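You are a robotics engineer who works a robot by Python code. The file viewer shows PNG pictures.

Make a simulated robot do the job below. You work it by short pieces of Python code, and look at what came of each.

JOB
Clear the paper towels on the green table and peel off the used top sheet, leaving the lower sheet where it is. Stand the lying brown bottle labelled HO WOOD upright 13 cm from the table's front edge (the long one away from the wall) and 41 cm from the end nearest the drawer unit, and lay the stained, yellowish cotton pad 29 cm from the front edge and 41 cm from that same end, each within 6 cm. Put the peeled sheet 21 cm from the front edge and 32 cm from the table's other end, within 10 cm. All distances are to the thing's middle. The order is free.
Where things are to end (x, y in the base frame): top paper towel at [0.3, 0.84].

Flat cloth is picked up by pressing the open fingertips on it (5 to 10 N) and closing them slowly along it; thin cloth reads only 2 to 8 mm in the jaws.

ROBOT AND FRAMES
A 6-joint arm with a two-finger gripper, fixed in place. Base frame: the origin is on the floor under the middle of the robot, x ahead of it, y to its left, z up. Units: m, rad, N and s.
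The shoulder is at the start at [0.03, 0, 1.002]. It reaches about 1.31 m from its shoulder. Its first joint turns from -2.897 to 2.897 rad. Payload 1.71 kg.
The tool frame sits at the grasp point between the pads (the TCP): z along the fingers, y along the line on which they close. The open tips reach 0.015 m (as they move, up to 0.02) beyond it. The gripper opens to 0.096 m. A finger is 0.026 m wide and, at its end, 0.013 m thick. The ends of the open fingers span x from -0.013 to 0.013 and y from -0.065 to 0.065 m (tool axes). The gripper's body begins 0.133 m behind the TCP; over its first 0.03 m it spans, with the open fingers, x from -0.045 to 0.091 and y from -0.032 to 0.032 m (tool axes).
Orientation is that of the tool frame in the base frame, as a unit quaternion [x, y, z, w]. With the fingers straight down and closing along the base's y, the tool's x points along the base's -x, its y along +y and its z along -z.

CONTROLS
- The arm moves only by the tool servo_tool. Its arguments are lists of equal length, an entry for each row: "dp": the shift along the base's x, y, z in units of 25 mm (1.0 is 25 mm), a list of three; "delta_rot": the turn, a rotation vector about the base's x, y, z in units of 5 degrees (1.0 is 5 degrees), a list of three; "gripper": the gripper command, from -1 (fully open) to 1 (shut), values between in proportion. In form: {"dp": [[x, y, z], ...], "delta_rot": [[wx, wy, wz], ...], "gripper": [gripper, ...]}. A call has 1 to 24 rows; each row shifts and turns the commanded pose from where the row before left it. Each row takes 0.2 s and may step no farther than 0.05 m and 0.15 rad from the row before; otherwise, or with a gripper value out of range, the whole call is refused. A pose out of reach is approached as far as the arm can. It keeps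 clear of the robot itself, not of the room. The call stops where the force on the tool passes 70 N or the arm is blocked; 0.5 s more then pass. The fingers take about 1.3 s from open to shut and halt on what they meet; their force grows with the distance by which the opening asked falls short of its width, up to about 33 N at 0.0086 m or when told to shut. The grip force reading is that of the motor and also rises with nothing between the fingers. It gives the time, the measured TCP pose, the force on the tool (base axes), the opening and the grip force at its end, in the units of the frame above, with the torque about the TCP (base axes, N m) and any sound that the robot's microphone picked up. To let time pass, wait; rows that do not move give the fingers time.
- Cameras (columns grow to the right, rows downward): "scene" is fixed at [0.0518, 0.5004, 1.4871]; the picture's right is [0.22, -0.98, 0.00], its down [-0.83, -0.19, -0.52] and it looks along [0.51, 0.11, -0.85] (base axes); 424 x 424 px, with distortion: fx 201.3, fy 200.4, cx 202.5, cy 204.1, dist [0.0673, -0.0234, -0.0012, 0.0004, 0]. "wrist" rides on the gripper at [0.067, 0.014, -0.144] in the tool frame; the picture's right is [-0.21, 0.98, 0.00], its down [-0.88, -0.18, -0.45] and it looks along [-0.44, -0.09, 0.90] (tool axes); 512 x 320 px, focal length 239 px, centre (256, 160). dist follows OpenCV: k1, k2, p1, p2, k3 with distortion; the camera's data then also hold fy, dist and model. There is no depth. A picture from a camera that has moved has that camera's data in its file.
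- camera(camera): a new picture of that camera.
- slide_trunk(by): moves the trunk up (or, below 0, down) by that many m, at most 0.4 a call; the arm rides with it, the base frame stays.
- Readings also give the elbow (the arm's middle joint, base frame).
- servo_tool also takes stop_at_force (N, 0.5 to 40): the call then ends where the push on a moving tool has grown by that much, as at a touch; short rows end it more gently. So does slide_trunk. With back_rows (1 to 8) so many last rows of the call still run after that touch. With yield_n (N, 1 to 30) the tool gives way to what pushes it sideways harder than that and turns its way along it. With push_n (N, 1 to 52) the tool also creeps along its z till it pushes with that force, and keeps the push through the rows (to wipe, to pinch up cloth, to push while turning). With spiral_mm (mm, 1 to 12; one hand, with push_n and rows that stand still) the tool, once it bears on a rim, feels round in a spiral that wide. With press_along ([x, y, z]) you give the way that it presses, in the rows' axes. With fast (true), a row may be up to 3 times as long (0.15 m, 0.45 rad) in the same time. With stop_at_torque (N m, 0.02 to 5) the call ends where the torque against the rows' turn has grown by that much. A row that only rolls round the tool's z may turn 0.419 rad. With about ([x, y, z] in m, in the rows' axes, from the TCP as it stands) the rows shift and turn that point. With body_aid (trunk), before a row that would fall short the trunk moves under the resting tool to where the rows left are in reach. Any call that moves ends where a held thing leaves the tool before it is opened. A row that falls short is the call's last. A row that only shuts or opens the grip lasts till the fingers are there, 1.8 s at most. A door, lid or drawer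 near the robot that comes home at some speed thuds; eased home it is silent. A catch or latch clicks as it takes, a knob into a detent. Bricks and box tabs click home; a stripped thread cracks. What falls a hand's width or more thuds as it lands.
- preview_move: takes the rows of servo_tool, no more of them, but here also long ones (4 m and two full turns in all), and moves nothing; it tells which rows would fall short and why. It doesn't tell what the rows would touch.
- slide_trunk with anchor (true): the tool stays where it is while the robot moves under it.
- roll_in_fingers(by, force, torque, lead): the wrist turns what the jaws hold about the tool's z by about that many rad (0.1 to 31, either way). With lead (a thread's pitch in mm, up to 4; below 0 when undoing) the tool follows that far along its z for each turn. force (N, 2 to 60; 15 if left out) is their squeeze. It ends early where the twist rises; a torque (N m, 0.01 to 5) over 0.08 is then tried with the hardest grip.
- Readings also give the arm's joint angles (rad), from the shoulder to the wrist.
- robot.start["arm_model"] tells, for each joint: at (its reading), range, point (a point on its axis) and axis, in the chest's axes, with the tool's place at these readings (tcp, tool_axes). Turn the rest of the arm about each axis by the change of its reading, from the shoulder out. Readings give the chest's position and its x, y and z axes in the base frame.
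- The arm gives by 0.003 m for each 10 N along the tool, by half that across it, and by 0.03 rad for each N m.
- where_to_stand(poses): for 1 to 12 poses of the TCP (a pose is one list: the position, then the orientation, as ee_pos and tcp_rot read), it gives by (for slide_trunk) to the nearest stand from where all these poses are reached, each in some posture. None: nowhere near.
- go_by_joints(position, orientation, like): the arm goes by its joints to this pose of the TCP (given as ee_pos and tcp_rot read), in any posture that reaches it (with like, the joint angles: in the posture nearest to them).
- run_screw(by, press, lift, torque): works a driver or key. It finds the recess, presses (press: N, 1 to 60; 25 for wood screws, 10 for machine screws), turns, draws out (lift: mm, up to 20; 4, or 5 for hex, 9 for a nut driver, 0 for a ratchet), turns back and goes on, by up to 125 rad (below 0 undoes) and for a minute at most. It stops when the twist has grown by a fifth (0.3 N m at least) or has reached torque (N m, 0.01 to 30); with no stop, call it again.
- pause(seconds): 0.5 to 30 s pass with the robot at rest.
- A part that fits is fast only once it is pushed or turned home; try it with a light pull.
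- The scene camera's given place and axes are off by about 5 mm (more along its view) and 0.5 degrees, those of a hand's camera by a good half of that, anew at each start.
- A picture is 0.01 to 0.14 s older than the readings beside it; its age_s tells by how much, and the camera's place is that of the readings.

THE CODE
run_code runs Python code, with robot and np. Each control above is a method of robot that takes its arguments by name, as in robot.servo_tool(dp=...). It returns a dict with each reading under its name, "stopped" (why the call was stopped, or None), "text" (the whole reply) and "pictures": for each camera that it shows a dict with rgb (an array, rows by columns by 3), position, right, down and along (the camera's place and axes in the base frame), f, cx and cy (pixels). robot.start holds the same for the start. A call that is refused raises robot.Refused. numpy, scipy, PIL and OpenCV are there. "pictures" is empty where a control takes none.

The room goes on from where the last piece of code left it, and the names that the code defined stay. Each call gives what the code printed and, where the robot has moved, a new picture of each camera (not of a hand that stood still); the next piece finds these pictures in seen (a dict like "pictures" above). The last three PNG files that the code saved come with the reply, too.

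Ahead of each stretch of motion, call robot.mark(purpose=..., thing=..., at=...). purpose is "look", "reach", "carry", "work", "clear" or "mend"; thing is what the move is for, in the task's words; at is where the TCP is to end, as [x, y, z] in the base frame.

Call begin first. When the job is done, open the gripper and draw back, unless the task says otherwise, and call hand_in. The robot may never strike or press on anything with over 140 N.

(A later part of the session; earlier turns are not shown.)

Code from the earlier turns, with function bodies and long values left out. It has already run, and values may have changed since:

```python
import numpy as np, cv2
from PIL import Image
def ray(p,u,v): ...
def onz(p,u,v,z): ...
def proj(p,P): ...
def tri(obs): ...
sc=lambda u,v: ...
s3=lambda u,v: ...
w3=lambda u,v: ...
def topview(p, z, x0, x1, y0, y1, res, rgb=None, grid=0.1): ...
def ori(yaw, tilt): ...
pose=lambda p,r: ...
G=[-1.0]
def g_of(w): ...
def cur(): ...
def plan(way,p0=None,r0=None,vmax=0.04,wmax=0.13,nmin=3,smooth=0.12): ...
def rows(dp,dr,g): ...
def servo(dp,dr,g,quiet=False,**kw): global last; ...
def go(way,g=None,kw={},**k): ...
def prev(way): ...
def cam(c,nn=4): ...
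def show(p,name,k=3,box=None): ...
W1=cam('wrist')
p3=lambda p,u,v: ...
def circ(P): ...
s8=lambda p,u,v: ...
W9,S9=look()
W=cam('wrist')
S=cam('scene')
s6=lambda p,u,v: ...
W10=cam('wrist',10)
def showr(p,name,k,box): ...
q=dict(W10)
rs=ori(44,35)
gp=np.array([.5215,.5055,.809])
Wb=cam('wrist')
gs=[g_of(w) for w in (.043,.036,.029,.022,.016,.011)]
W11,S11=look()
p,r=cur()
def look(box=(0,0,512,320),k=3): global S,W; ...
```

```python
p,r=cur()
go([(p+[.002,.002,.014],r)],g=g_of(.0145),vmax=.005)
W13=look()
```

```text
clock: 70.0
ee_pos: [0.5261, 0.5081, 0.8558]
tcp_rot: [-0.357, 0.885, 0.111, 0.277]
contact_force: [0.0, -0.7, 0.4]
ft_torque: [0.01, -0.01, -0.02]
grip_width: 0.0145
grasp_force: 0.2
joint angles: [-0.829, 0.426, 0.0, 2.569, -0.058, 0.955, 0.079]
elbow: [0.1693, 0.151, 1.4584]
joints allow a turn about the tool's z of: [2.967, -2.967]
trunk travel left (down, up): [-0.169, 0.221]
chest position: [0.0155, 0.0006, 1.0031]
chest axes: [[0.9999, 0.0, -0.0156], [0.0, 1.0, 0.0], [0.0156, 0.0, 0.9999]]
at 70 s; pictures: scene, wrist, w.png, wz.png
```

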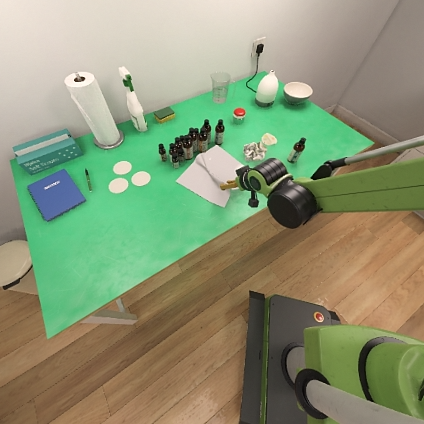

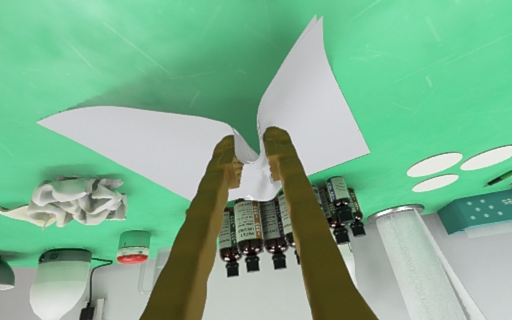

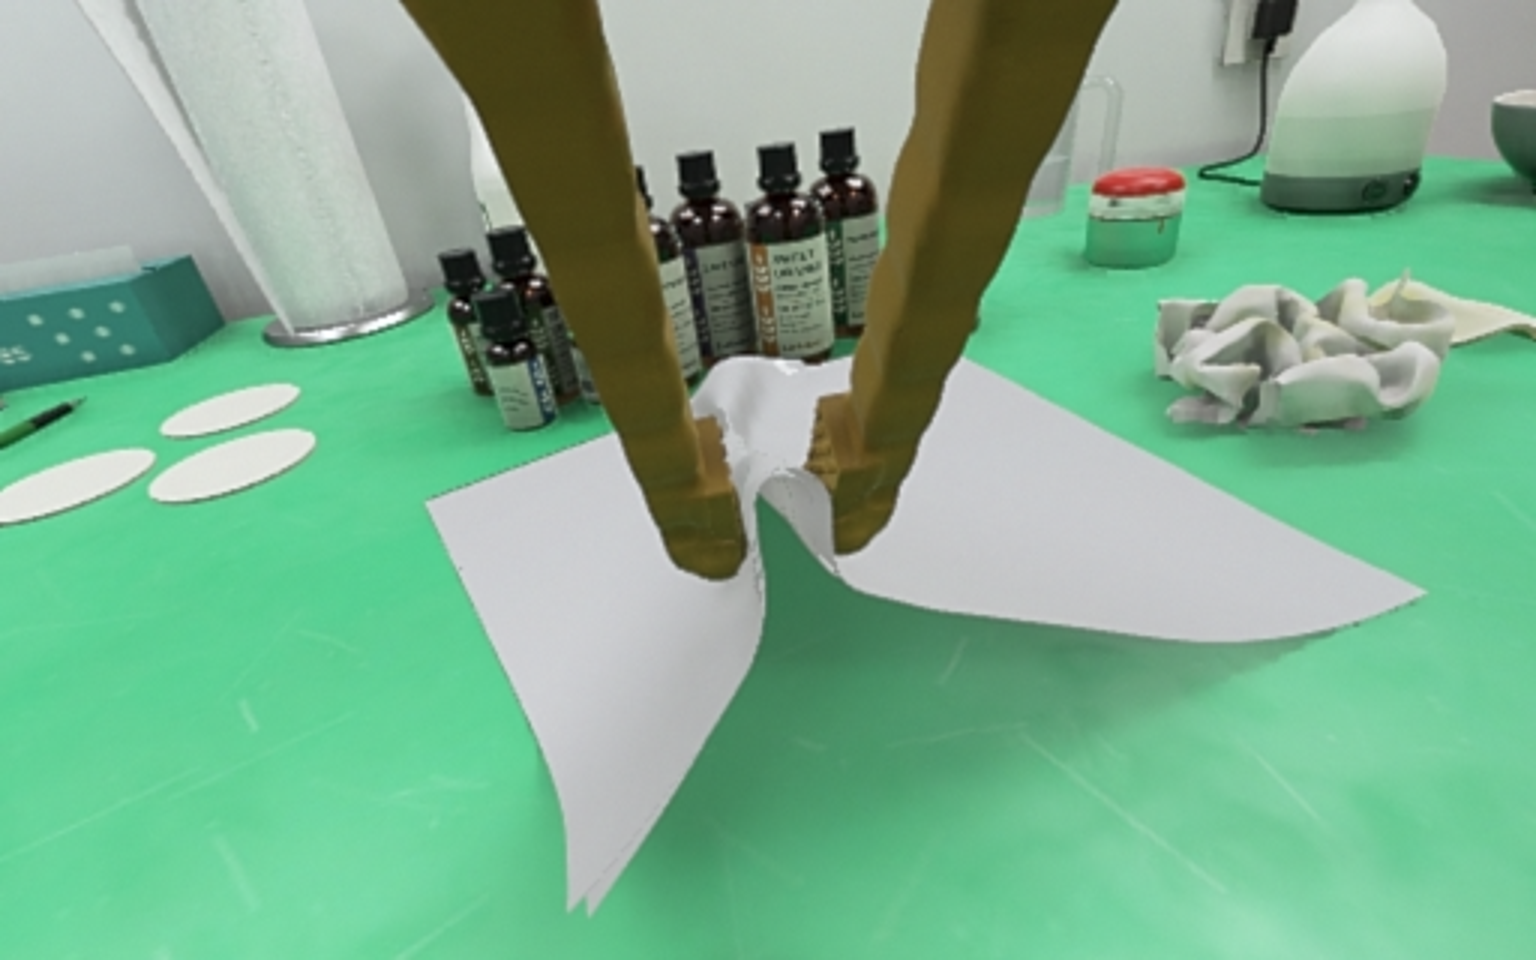

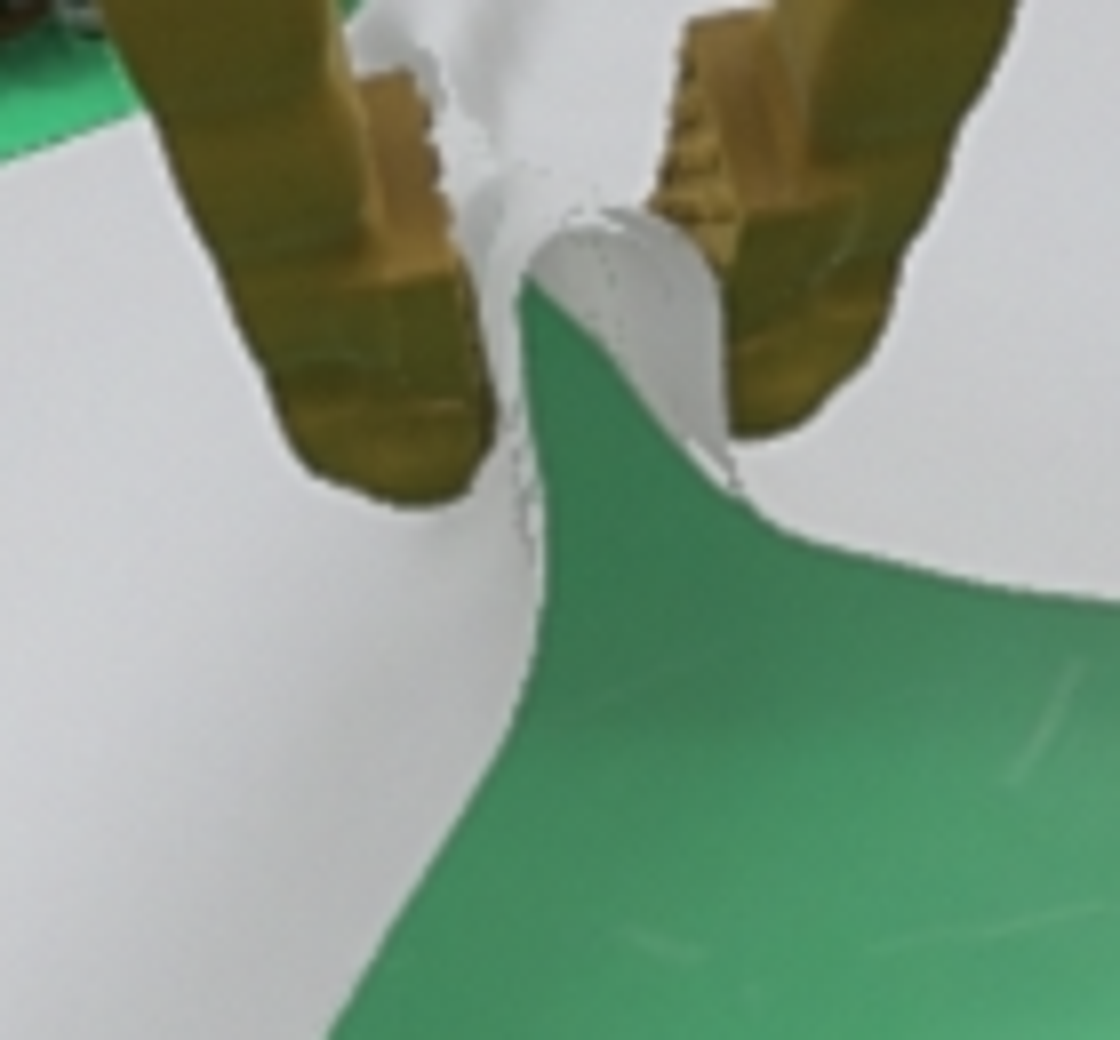

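```python
servo(np.array([[0,0,.002]]*2),np.zeros((2,3)),g_of(.0177))
W14=look()
```

```text
clock: 70.9
ee_pos: [0.5262, 0.5096, 0.859]
tcp_rot: [-0.357, 0.885, 0.112, 0.277]
contact_force: [0.6, -0.5, 0.4]
ft_torque: [-0.01, 0.01, 0.02]
grip_width: 0.0176
grasp_force: 0.0
joint angles: [-0.831, 0.419, 0.0, 2.56, -0.056, 0.955, 0.079]
elbow: [0.1672, 0.1486, 1.46]
joints allow a turn about the tool's z of: [2.967, -2.967]
trunk travel left (down, up): [-0.169, 0.221]
chest position: [0.0156, 0.0007, 1.0031]
chest axes: [[0.9999, 0.0, -0.0157], [0.0, 1.0, -0.0001], [0.0157, 0.0001, 0.9999]]
at 71 s; pictures: scene, wrist, w.png, wz.png
```

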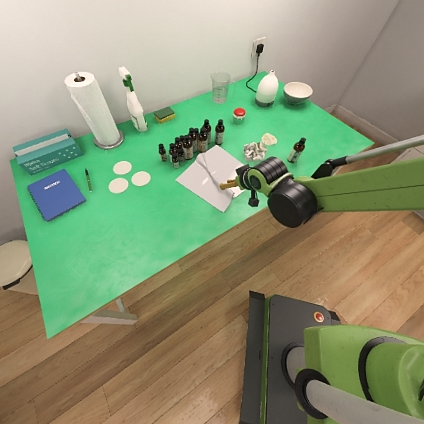

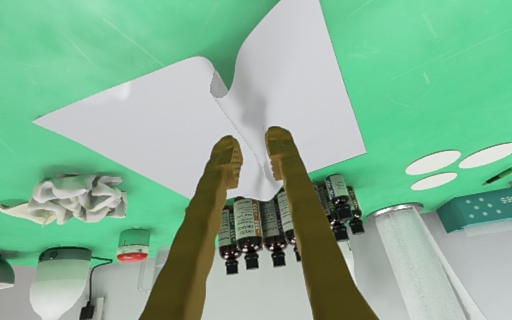

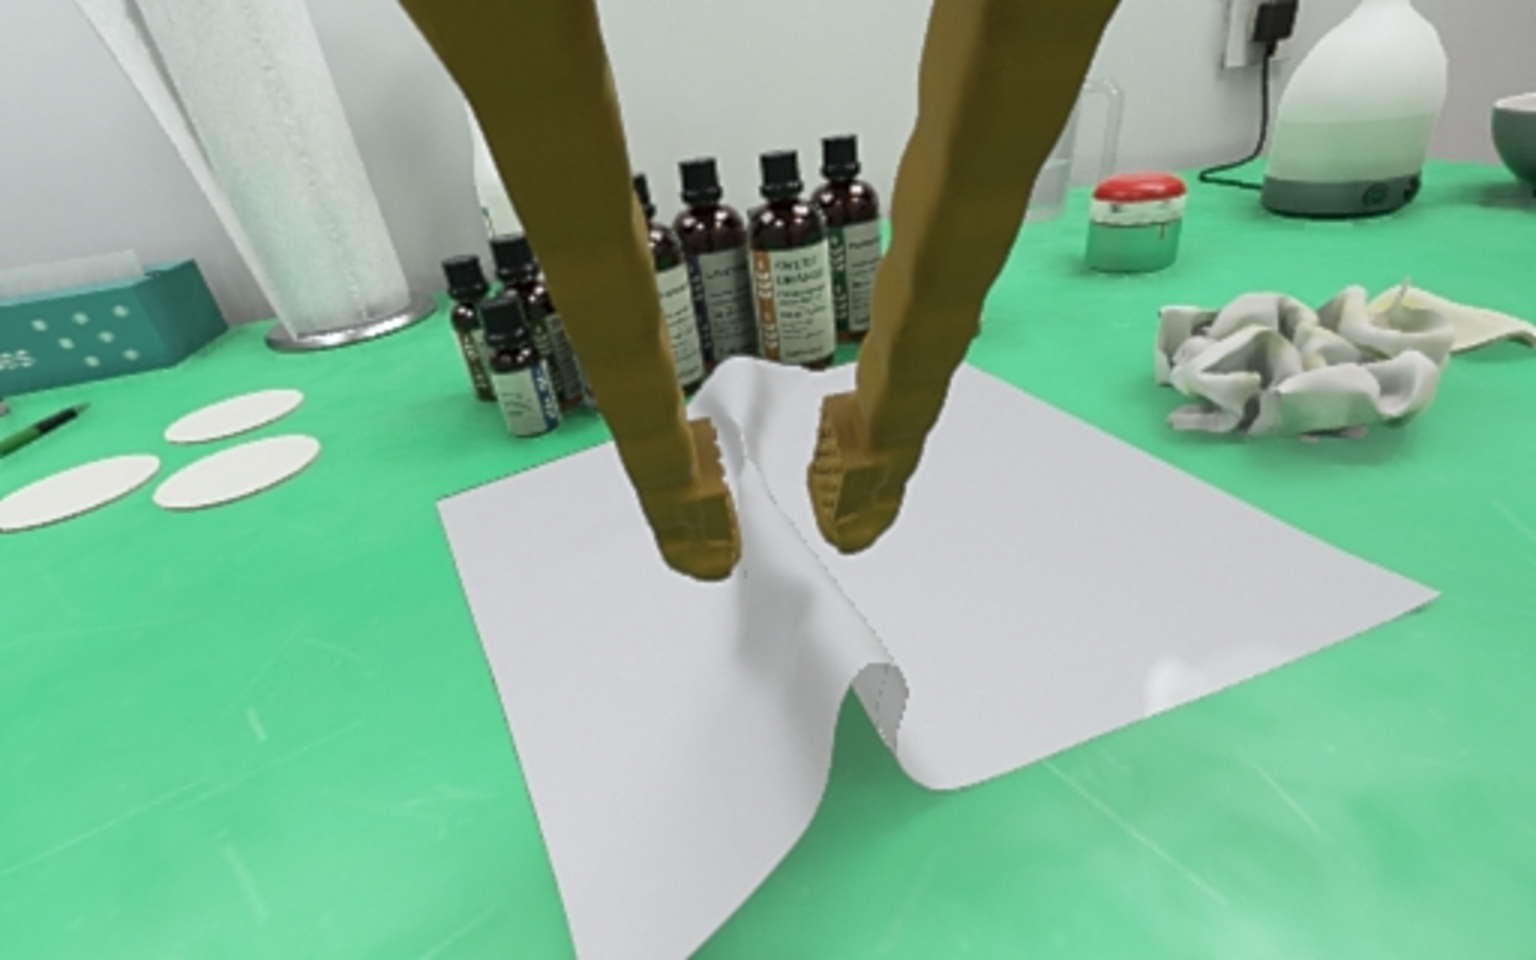

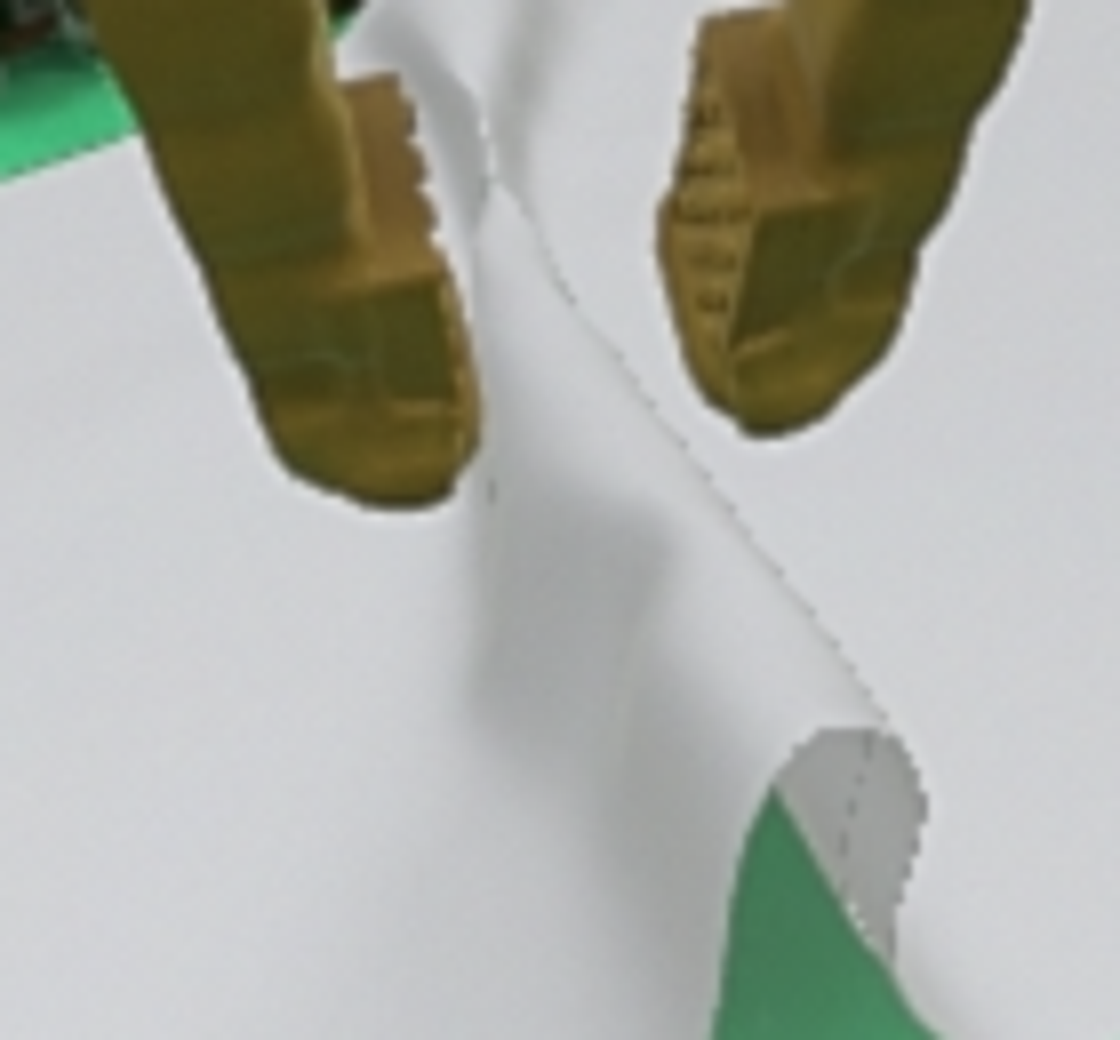

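```python
r3=lambda p,u,v:(p,(1536-u)/3-.5,(960-v)/3-.5)
S14=seen['scene'];show(S14,'s.png',10,(160,130,280,225))
for z in (.81,.82,.83): 
    print(z,[onz(*r3(W14,*uv),z) for uv in [(878,662),(815,580)]],np.linalg.norm(onz(*r3(W14,878,662),z)-[.638,.606,.795]))
print('valley',onz(*r3(W14,940,790),.782),'FR',onz(*r3(W14,1441,594),.782),'BL',onz(*r3(W14,436,500),.782))
print('orig',onz(*p3(W1,421,71),.782),onz(*p3(W1,1486,596),.782),onz(*w3(1224,294),.782))
showr(W13,'a.png',14,(280,5,350,75))
```

```text
0.81 [array([0.5345, 0.4897, 0.81  ]), array([0.5561, 0.5208, 0.81  ])] 0.15640480209568752
0.82 [array([0.5254, 0.4848, 0.82  ]), array([0.5454, 0.5134, 0.82  ])] 0.16732235222827446
0.83 [array([0.5163, 0.4798, 0.83  ]), array([0.5346, 0.5061, 0.83  ])] 0.17873023823485762
valley [0.5274 0.4706 0.782 ] FR [0.6608 0.3682 0.782 ] BL [0.5614 0.7377 0.782 ]
orig [0.6931 0.353  0.782 ] [0.5602 0.7469 0.782 ] [0.4282 0.5183 0.782 ]
at 71 s; pictures: s.png, a.png
```

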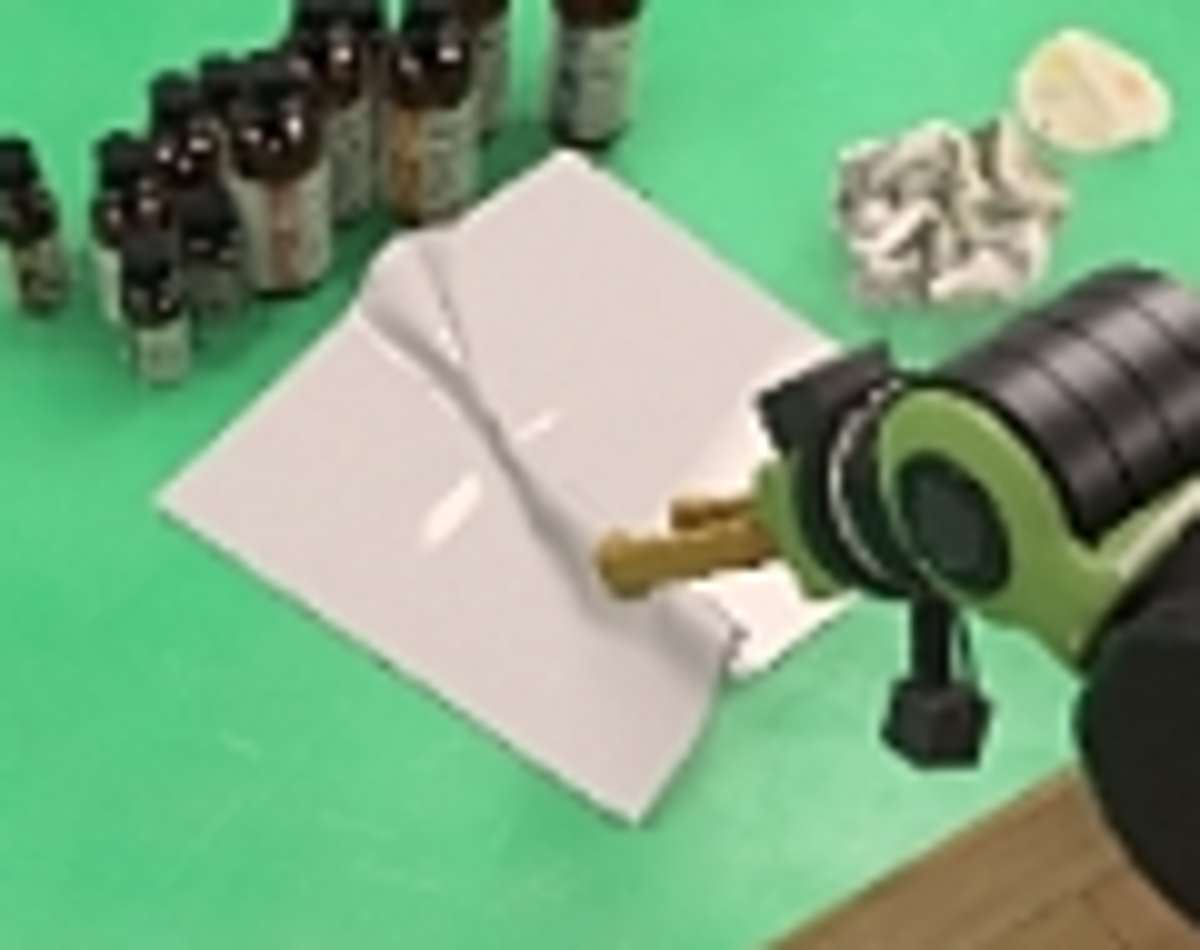

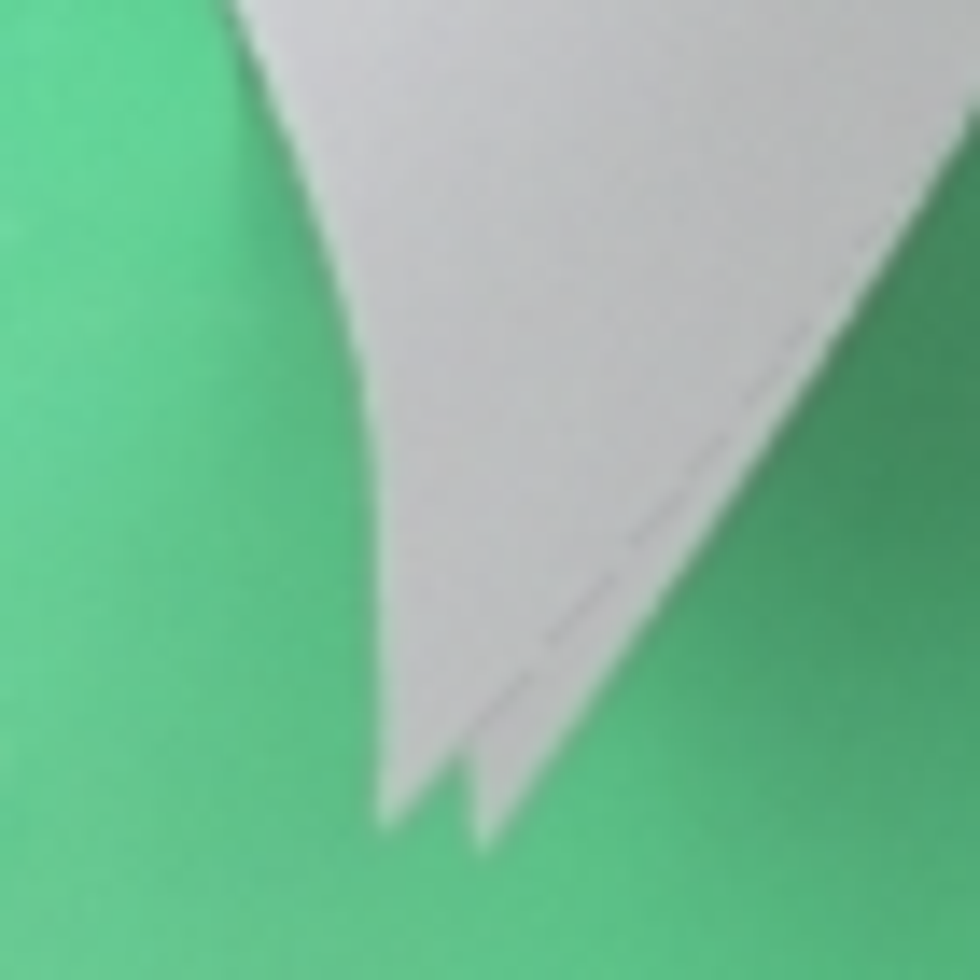

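```python
rs=ori(46,38)
gp=np.array([.536,.510,.810])
robot.mark(purpose='mend',thing='used top paper towel sheet: take the fold again after it slipped',at=gp.tolist())
go([(gp+[-.002,0,.036],rs),(gp,rs)],g=g_of(.038),vmax=.008)
Wb=robot.camera(camera='wrist')['pictures']['wrist'];showr(Wb,'w0.png',3,(0,0,512,320))
gs=[g_of(w) for w in (.028,.018,.010)]
servo(np.zeros((len(gs),3)),np.zeros((len(gs),3)),gs,quiet=True)
p,r=cur()
robot.mark(purpose='work',thing='used top paper towel sheet: peel it from the lower sheet',at=[.54,.515,.86])
dp,dr=plan([(p+[.003,.003,.036],ori(46,28))],vmax=.006)
servo(dp,dr,[G[0]]*4+[g_of(.0135)]*(len(dp)-4))
W15=look()
```

```text
clock: 73.1
ee_pos: [0.5353, 0.5102, 0.8099]
tcp_rot: [-0.369, 0.871, 0.128, 0.299]
contact_force: [-0.1, 0.0, 0.5]
ft_torque: [0.01, -0.01, 0.0]
grip_width: 0.0379
grasp_force: 0.1
joint angles: [-0.805, 0.534, 0.0, 2.697, -0.009, 0.899, 0.002]
elbow: [0.2067, 0.182, 1.4319]
joints allow a turn about the tool's z of: [2.967, -2.967]
trunk travel left (down, up): [-0.169, 0.221]
chest position: [0.0157, 0.0007, 1.0031]
chest axes: [[0.9999, 0.0, -0.0158], [0.0, 1.0, -0.0002], [0.0158, 0.0002, 0.9999]]
clock: 86.0
ee_pos: [0.5386, 0.5134, 0.8461]
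tcp_rot: [-0.378, 0.894, 0.094, 0.224]
contact_force: [0.4, 0.6, 0.2]
ft_torque: [0.01, -0.01, -0.01]
grip_width: 0.0139
grasp_force: 0.1
joint angles: [-0.808, 0.463, 0.0, 2.517, -0.017, 1.072, 0.009]
elbow: [0.1826, 0.1621, 1.4466]
joints allow a turn about the tool's z of: [2.967, -2.967]
trunk travel left (down, up): [-0.169, 0.221]
chest position: [0.0156, 0.0006, 1.003]
chest axes: [[0.9999, 0.0, -0.0157], [0.0, 1.0, 0.0], [0.0157, 0.0, 0.9999]]
at 86 s; pictures: scene, wrist, w0.png, w.png, wz.png
```

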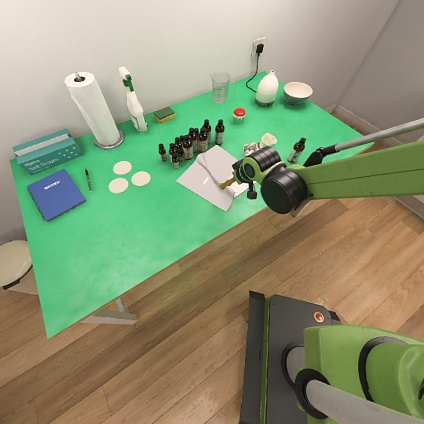

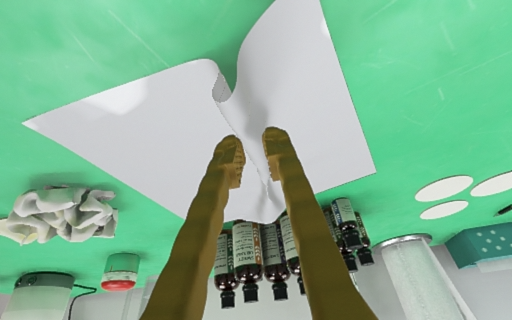

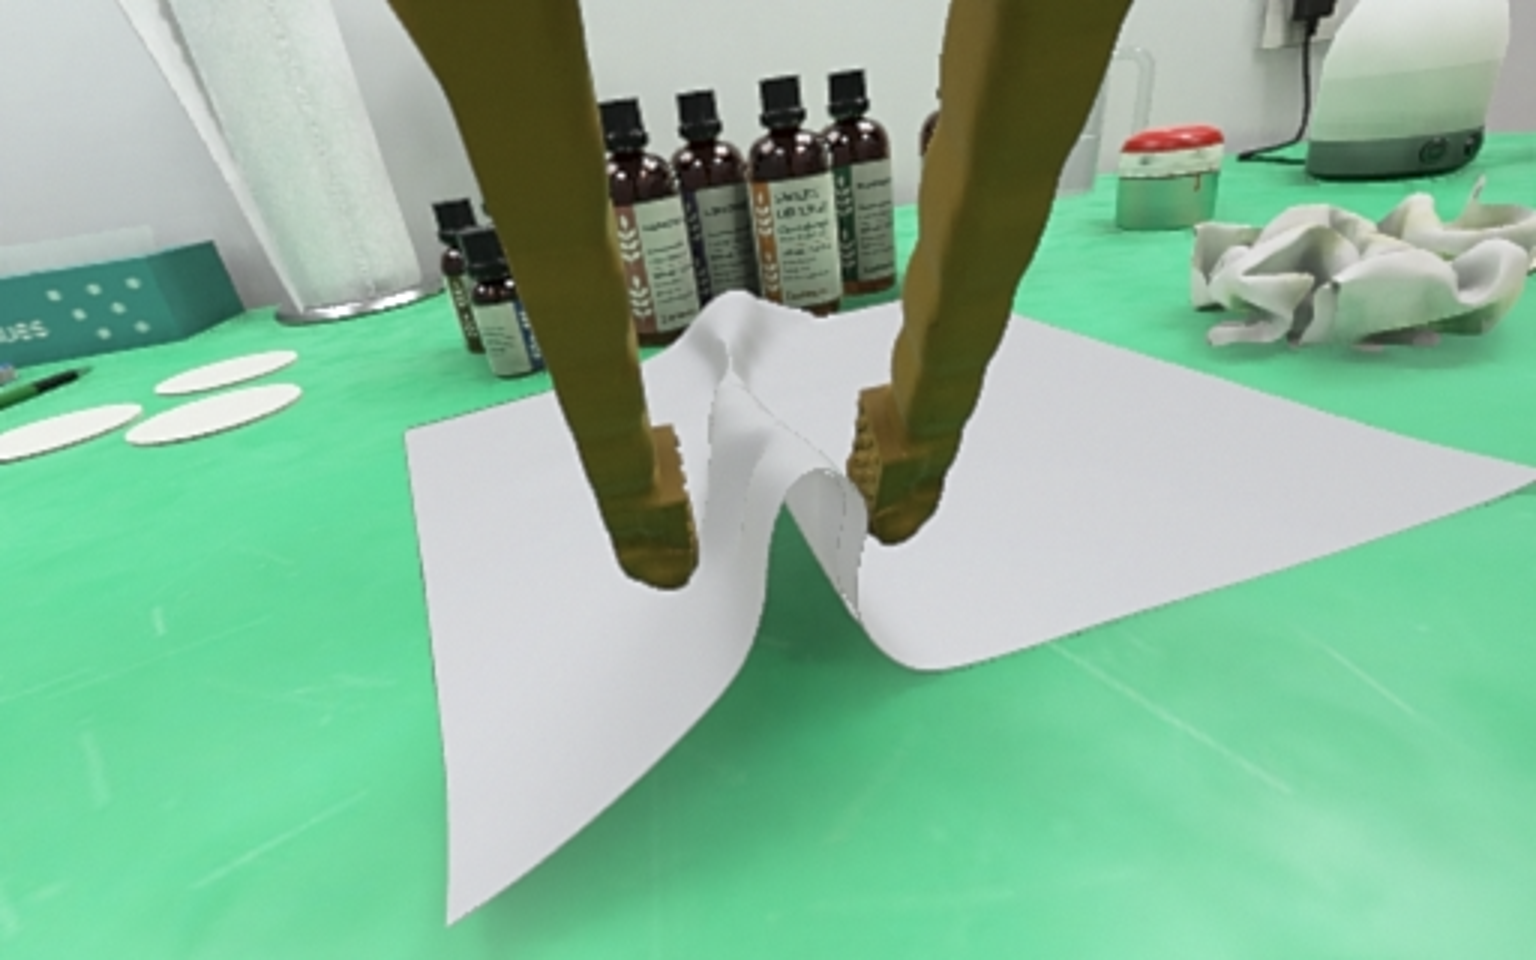

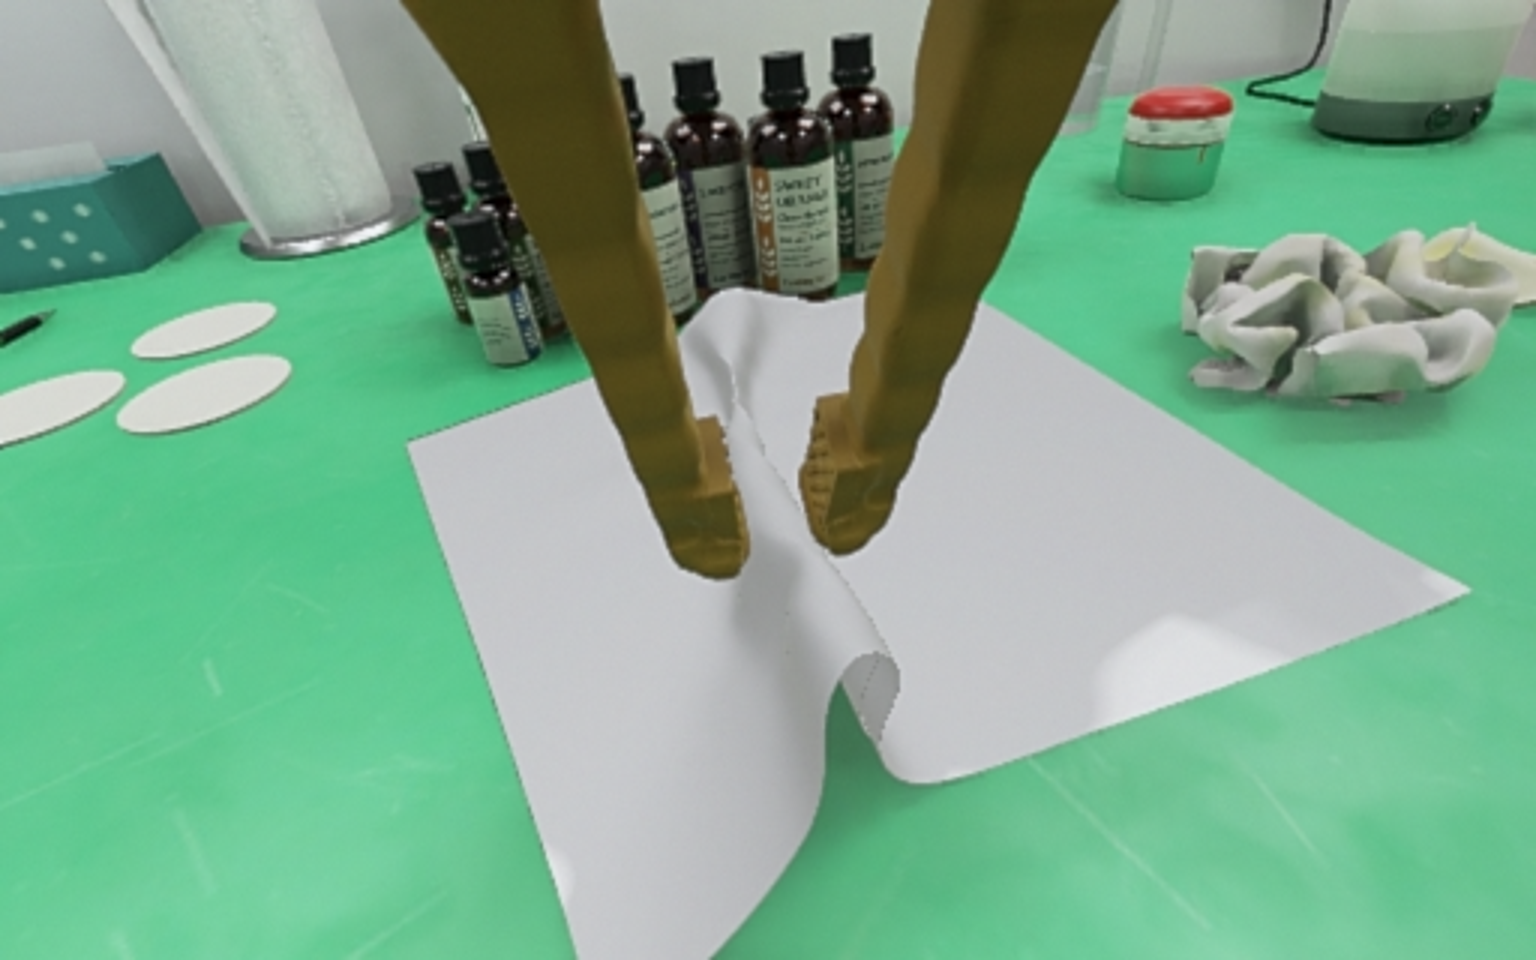

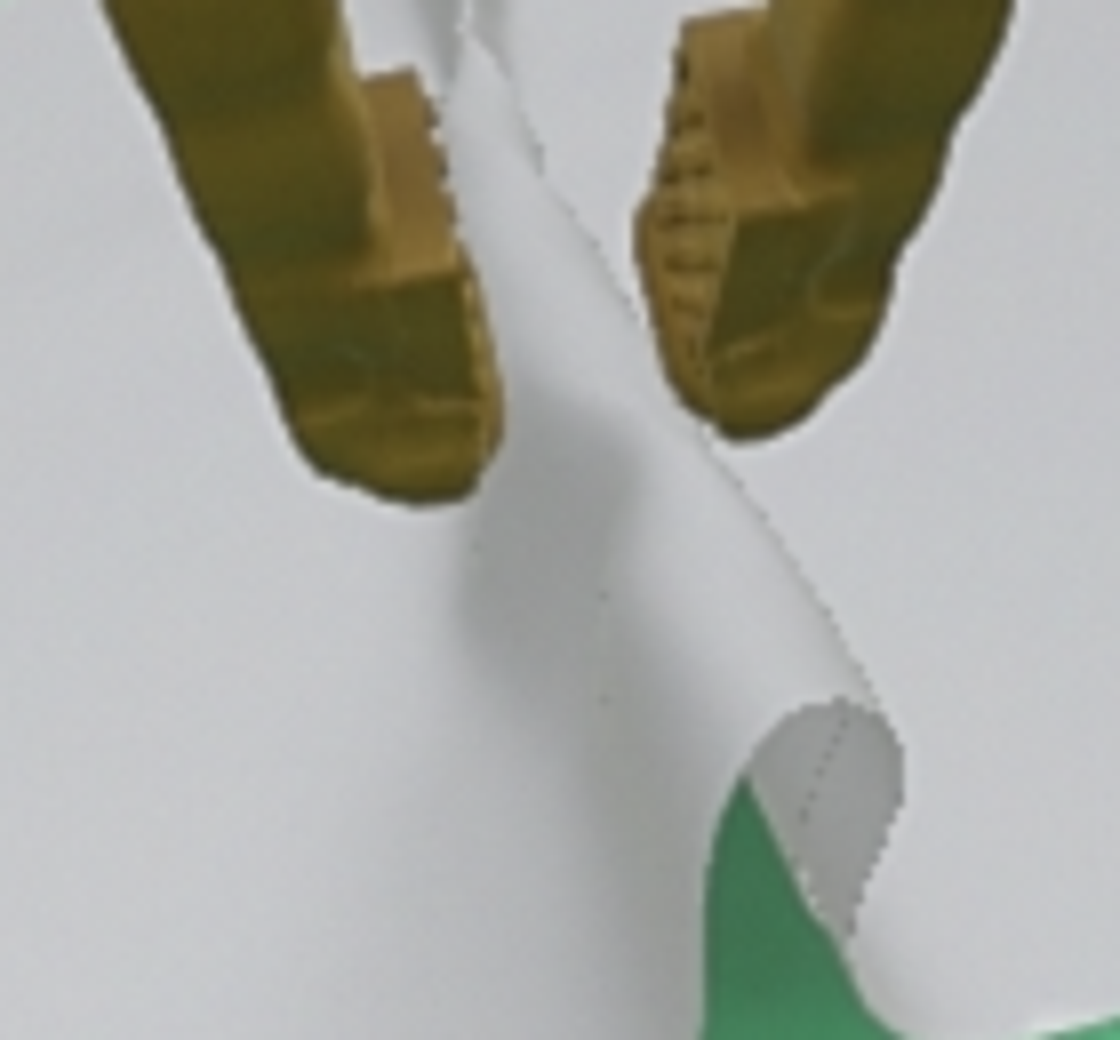

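```python
rs=ori(46,30)
hd=np.array([np.cos(np.radians(46)),np.sin(np.radians(46)),0])
gp=np.array([.555,.526,.807])
robot.mark(purpose='mend',thing='used top paper towel sheet: take the fold again after it slipped',at=gp.tolist())
go([(gp+[-.003,-.002,.028],rs),(gp,rs)],g=g_of(.034),vmax=.008)
servo(np.zeros((1,3)),np.zeros((1,3)),g_of(.011),quiet=True)
W16=robot.camera(camera='wrist')['pictures']['wrist'];showr(W16,'w0.png',3,(0,0,512,320))
p,r=cur()
robot.mark(purpose='work',thing='used top paper towel sheet: rub it forward over the lower sheet',at=(p-.04*hd+[0,0,.01]).tolist())
go([(p-.018*hd+[0,0,.005],r)],vmax=.004)
W17=look()
```

```text
clock: 88.1
ee_pos: [0.5558, 0.5258, 0.8078]
tcp_rot: [-0.377, 0.89, 0.099, 0.237]
contact_force: [-0.6, -0.5, -0.7]
ft_torque: [0.01, -0.02, -0.01]
grip_width: 0.0341
grasp_force: 0.1
joint angles: [-0.803, 0.559, 0.0, 2.592, -0.016, 1.038, 0.002]
elbow: [0.217, 0.1916, 1.4256]
joints allow a turn about the tool's z of: [2.967, -2.967]
trunk travel left (down, up): [-0.169, 0.221]
chest position: [0.0156, 0.0006, 1.0031]
chest axes: [[0.9999, 0.0, -0.0157], [0.0, 1.0, -0.0001], [0.0157, 0.0001, 0.9999]]
clock: 94.8
ee_pos: [0.5414, 0.5129, 0.8132]
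tcp_rot: [-0.377, 0.89, 0.1, 0.237]
contact_force: [-0.7, -0.3, -0.7]
ft_torque: [0.01, 0.0, 0.04]
grip_width: 0.0105
grasp_force: 0.1
joint angles: [-0.803, 0.527, 0.0, 2.604, -0.014, 1.038, 0.002]
elbow: [0.202, 0.179, 1.4328]
joints allow a turn about the tool's z of: [2.967, -2.967]
trunk travel left (down, up): [-0.169, 0.221]
chest position: [0.0157, 0.0006, 1.0031]
chest axes: [[0.9999, 0.0, -0.0158], [0.0, 1.0, -0.0001], [0.0158, 0.0001, 0.9999]]
at 95 s; pictures: scene, wrist, w0.png, w.png, wz.png
```

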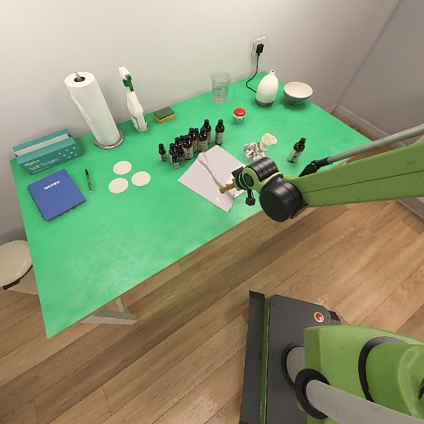

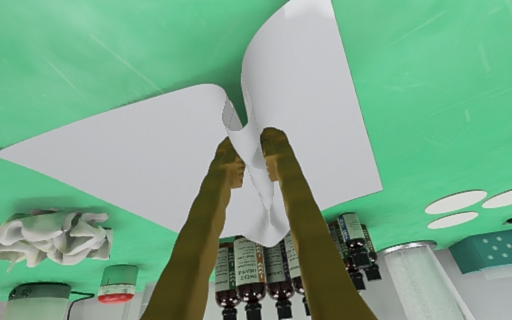

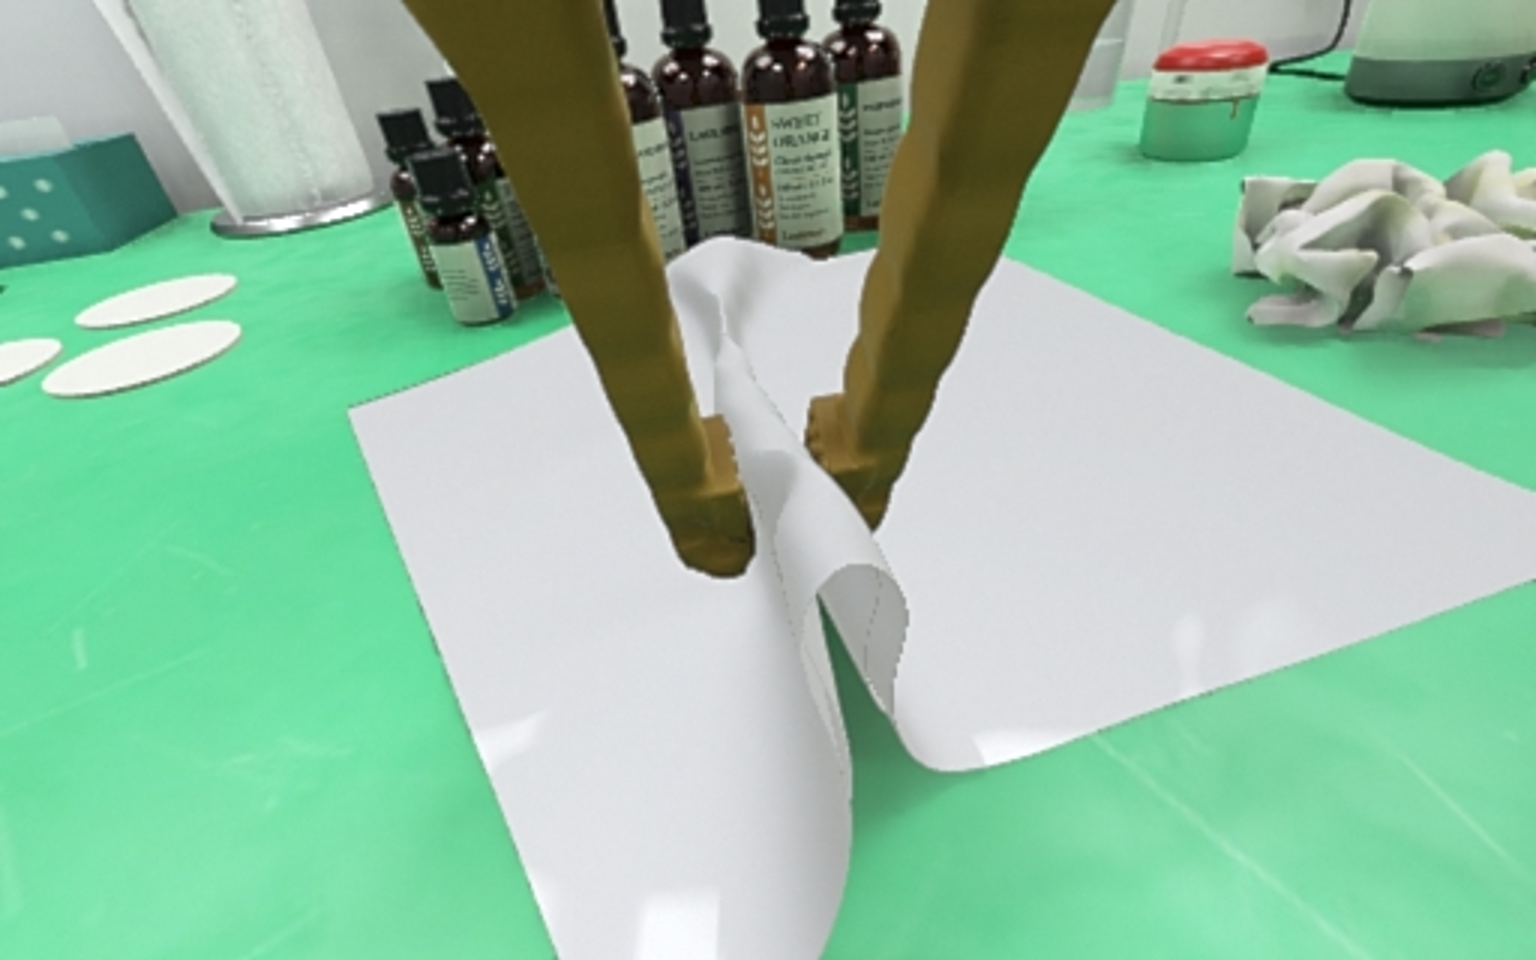

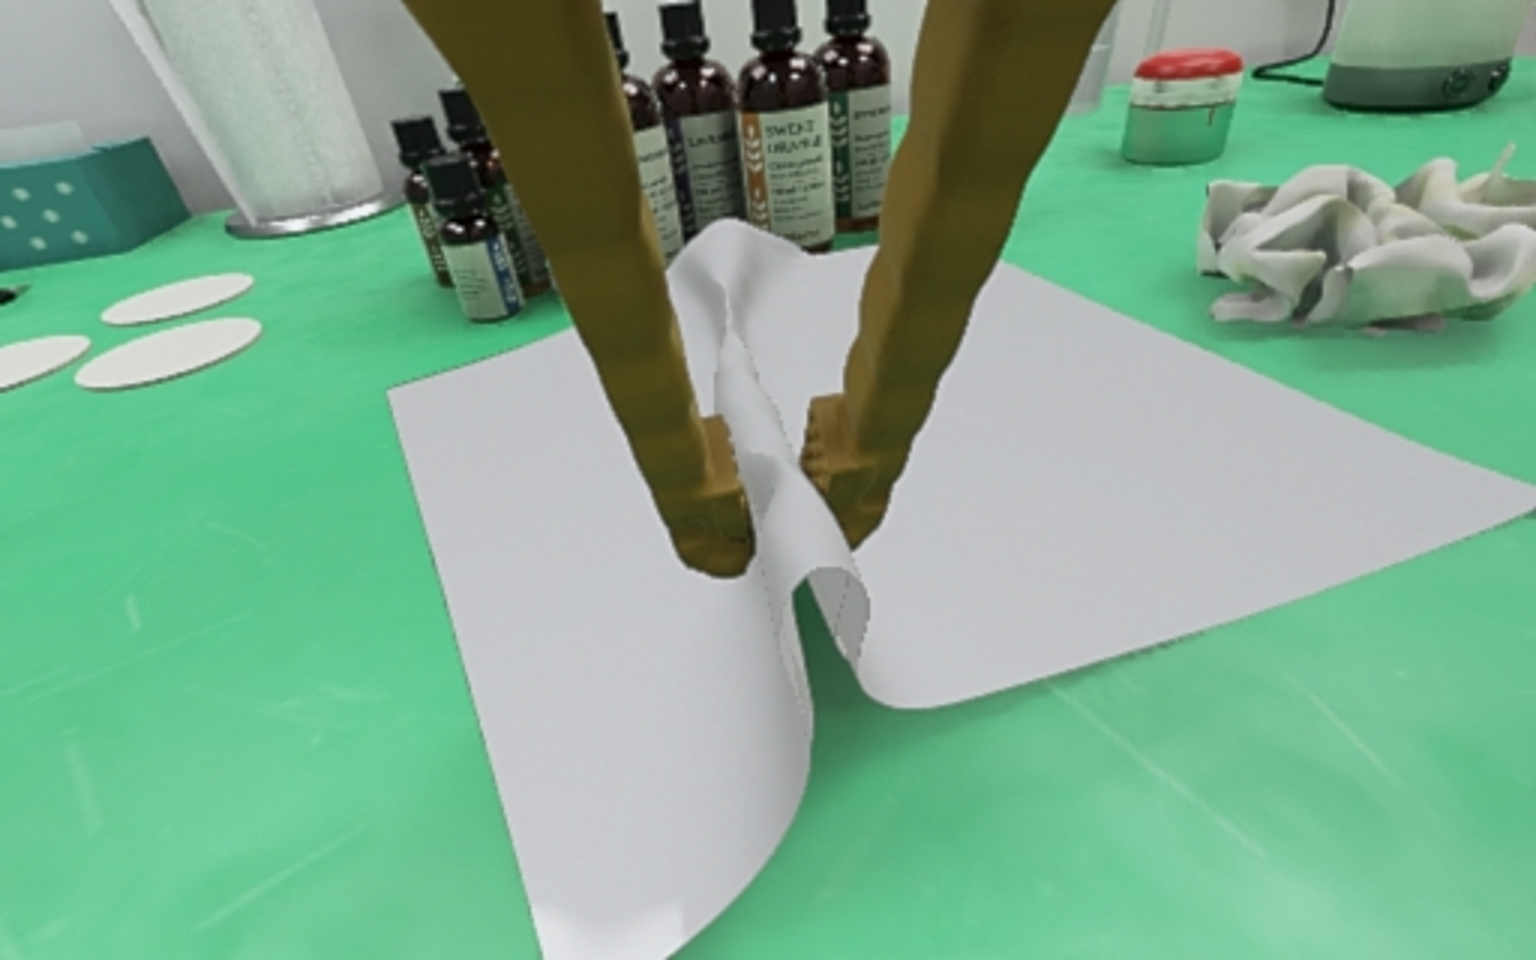

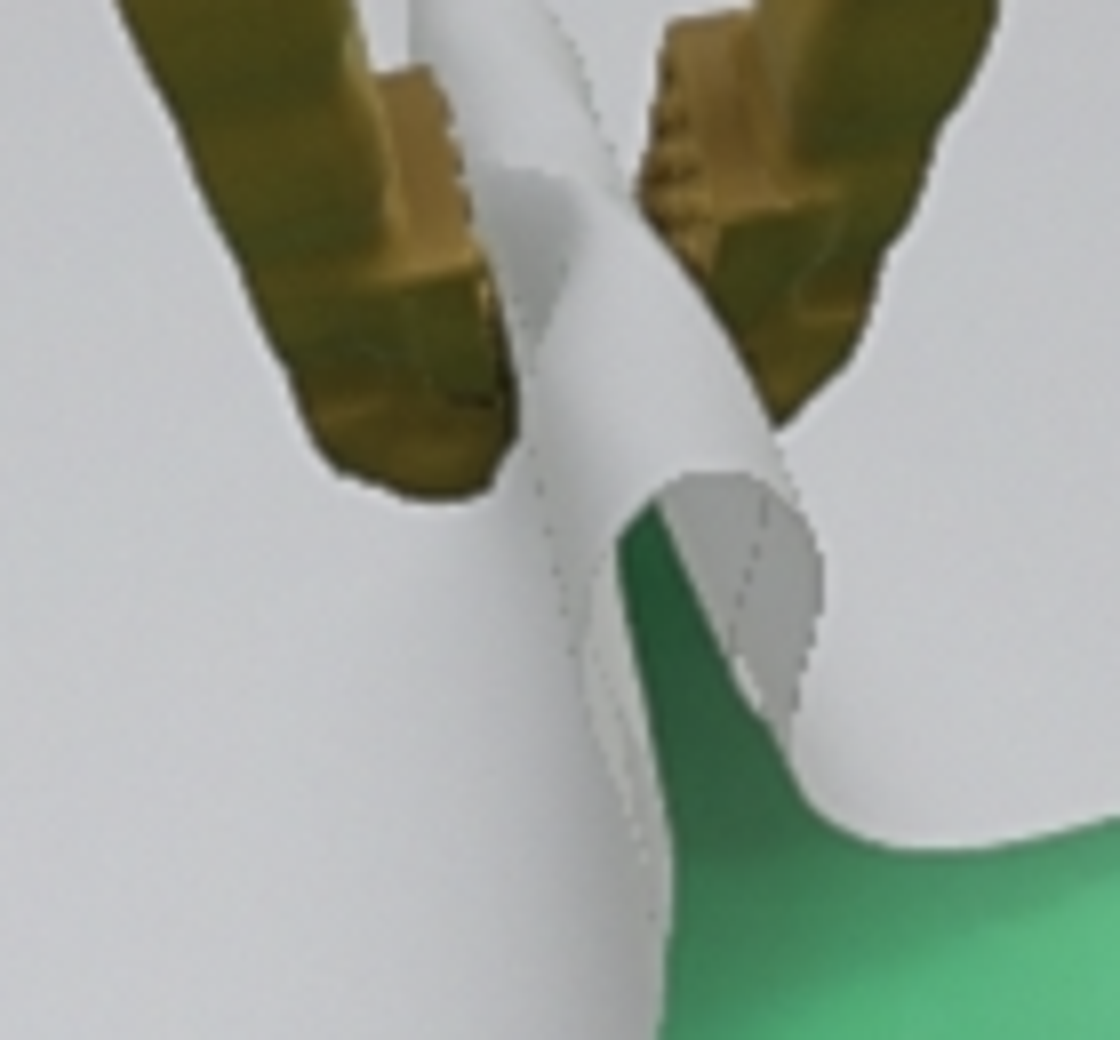

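```python
Wq=cam('wrist',9);print(robot.camera(camera='scene')['text'][:40])
def enh(p,lo=120,k=2.5):
    q=dict(p);q['rgb']=np.clip((p['rgb'].astype(float)-lo)*k,0,255).astype(np.uint8);return q
showr(enh(Wq),'a.png',13,(195,55,275,150))
showr(enh(W16),'b.png',10,(185,30,285,150))
showr(enh(Wq,170,4),'c.png',3,(0,0,512,320))
```

```text
taken
at 95 s; pictures: a.png, b.png, c.png
```

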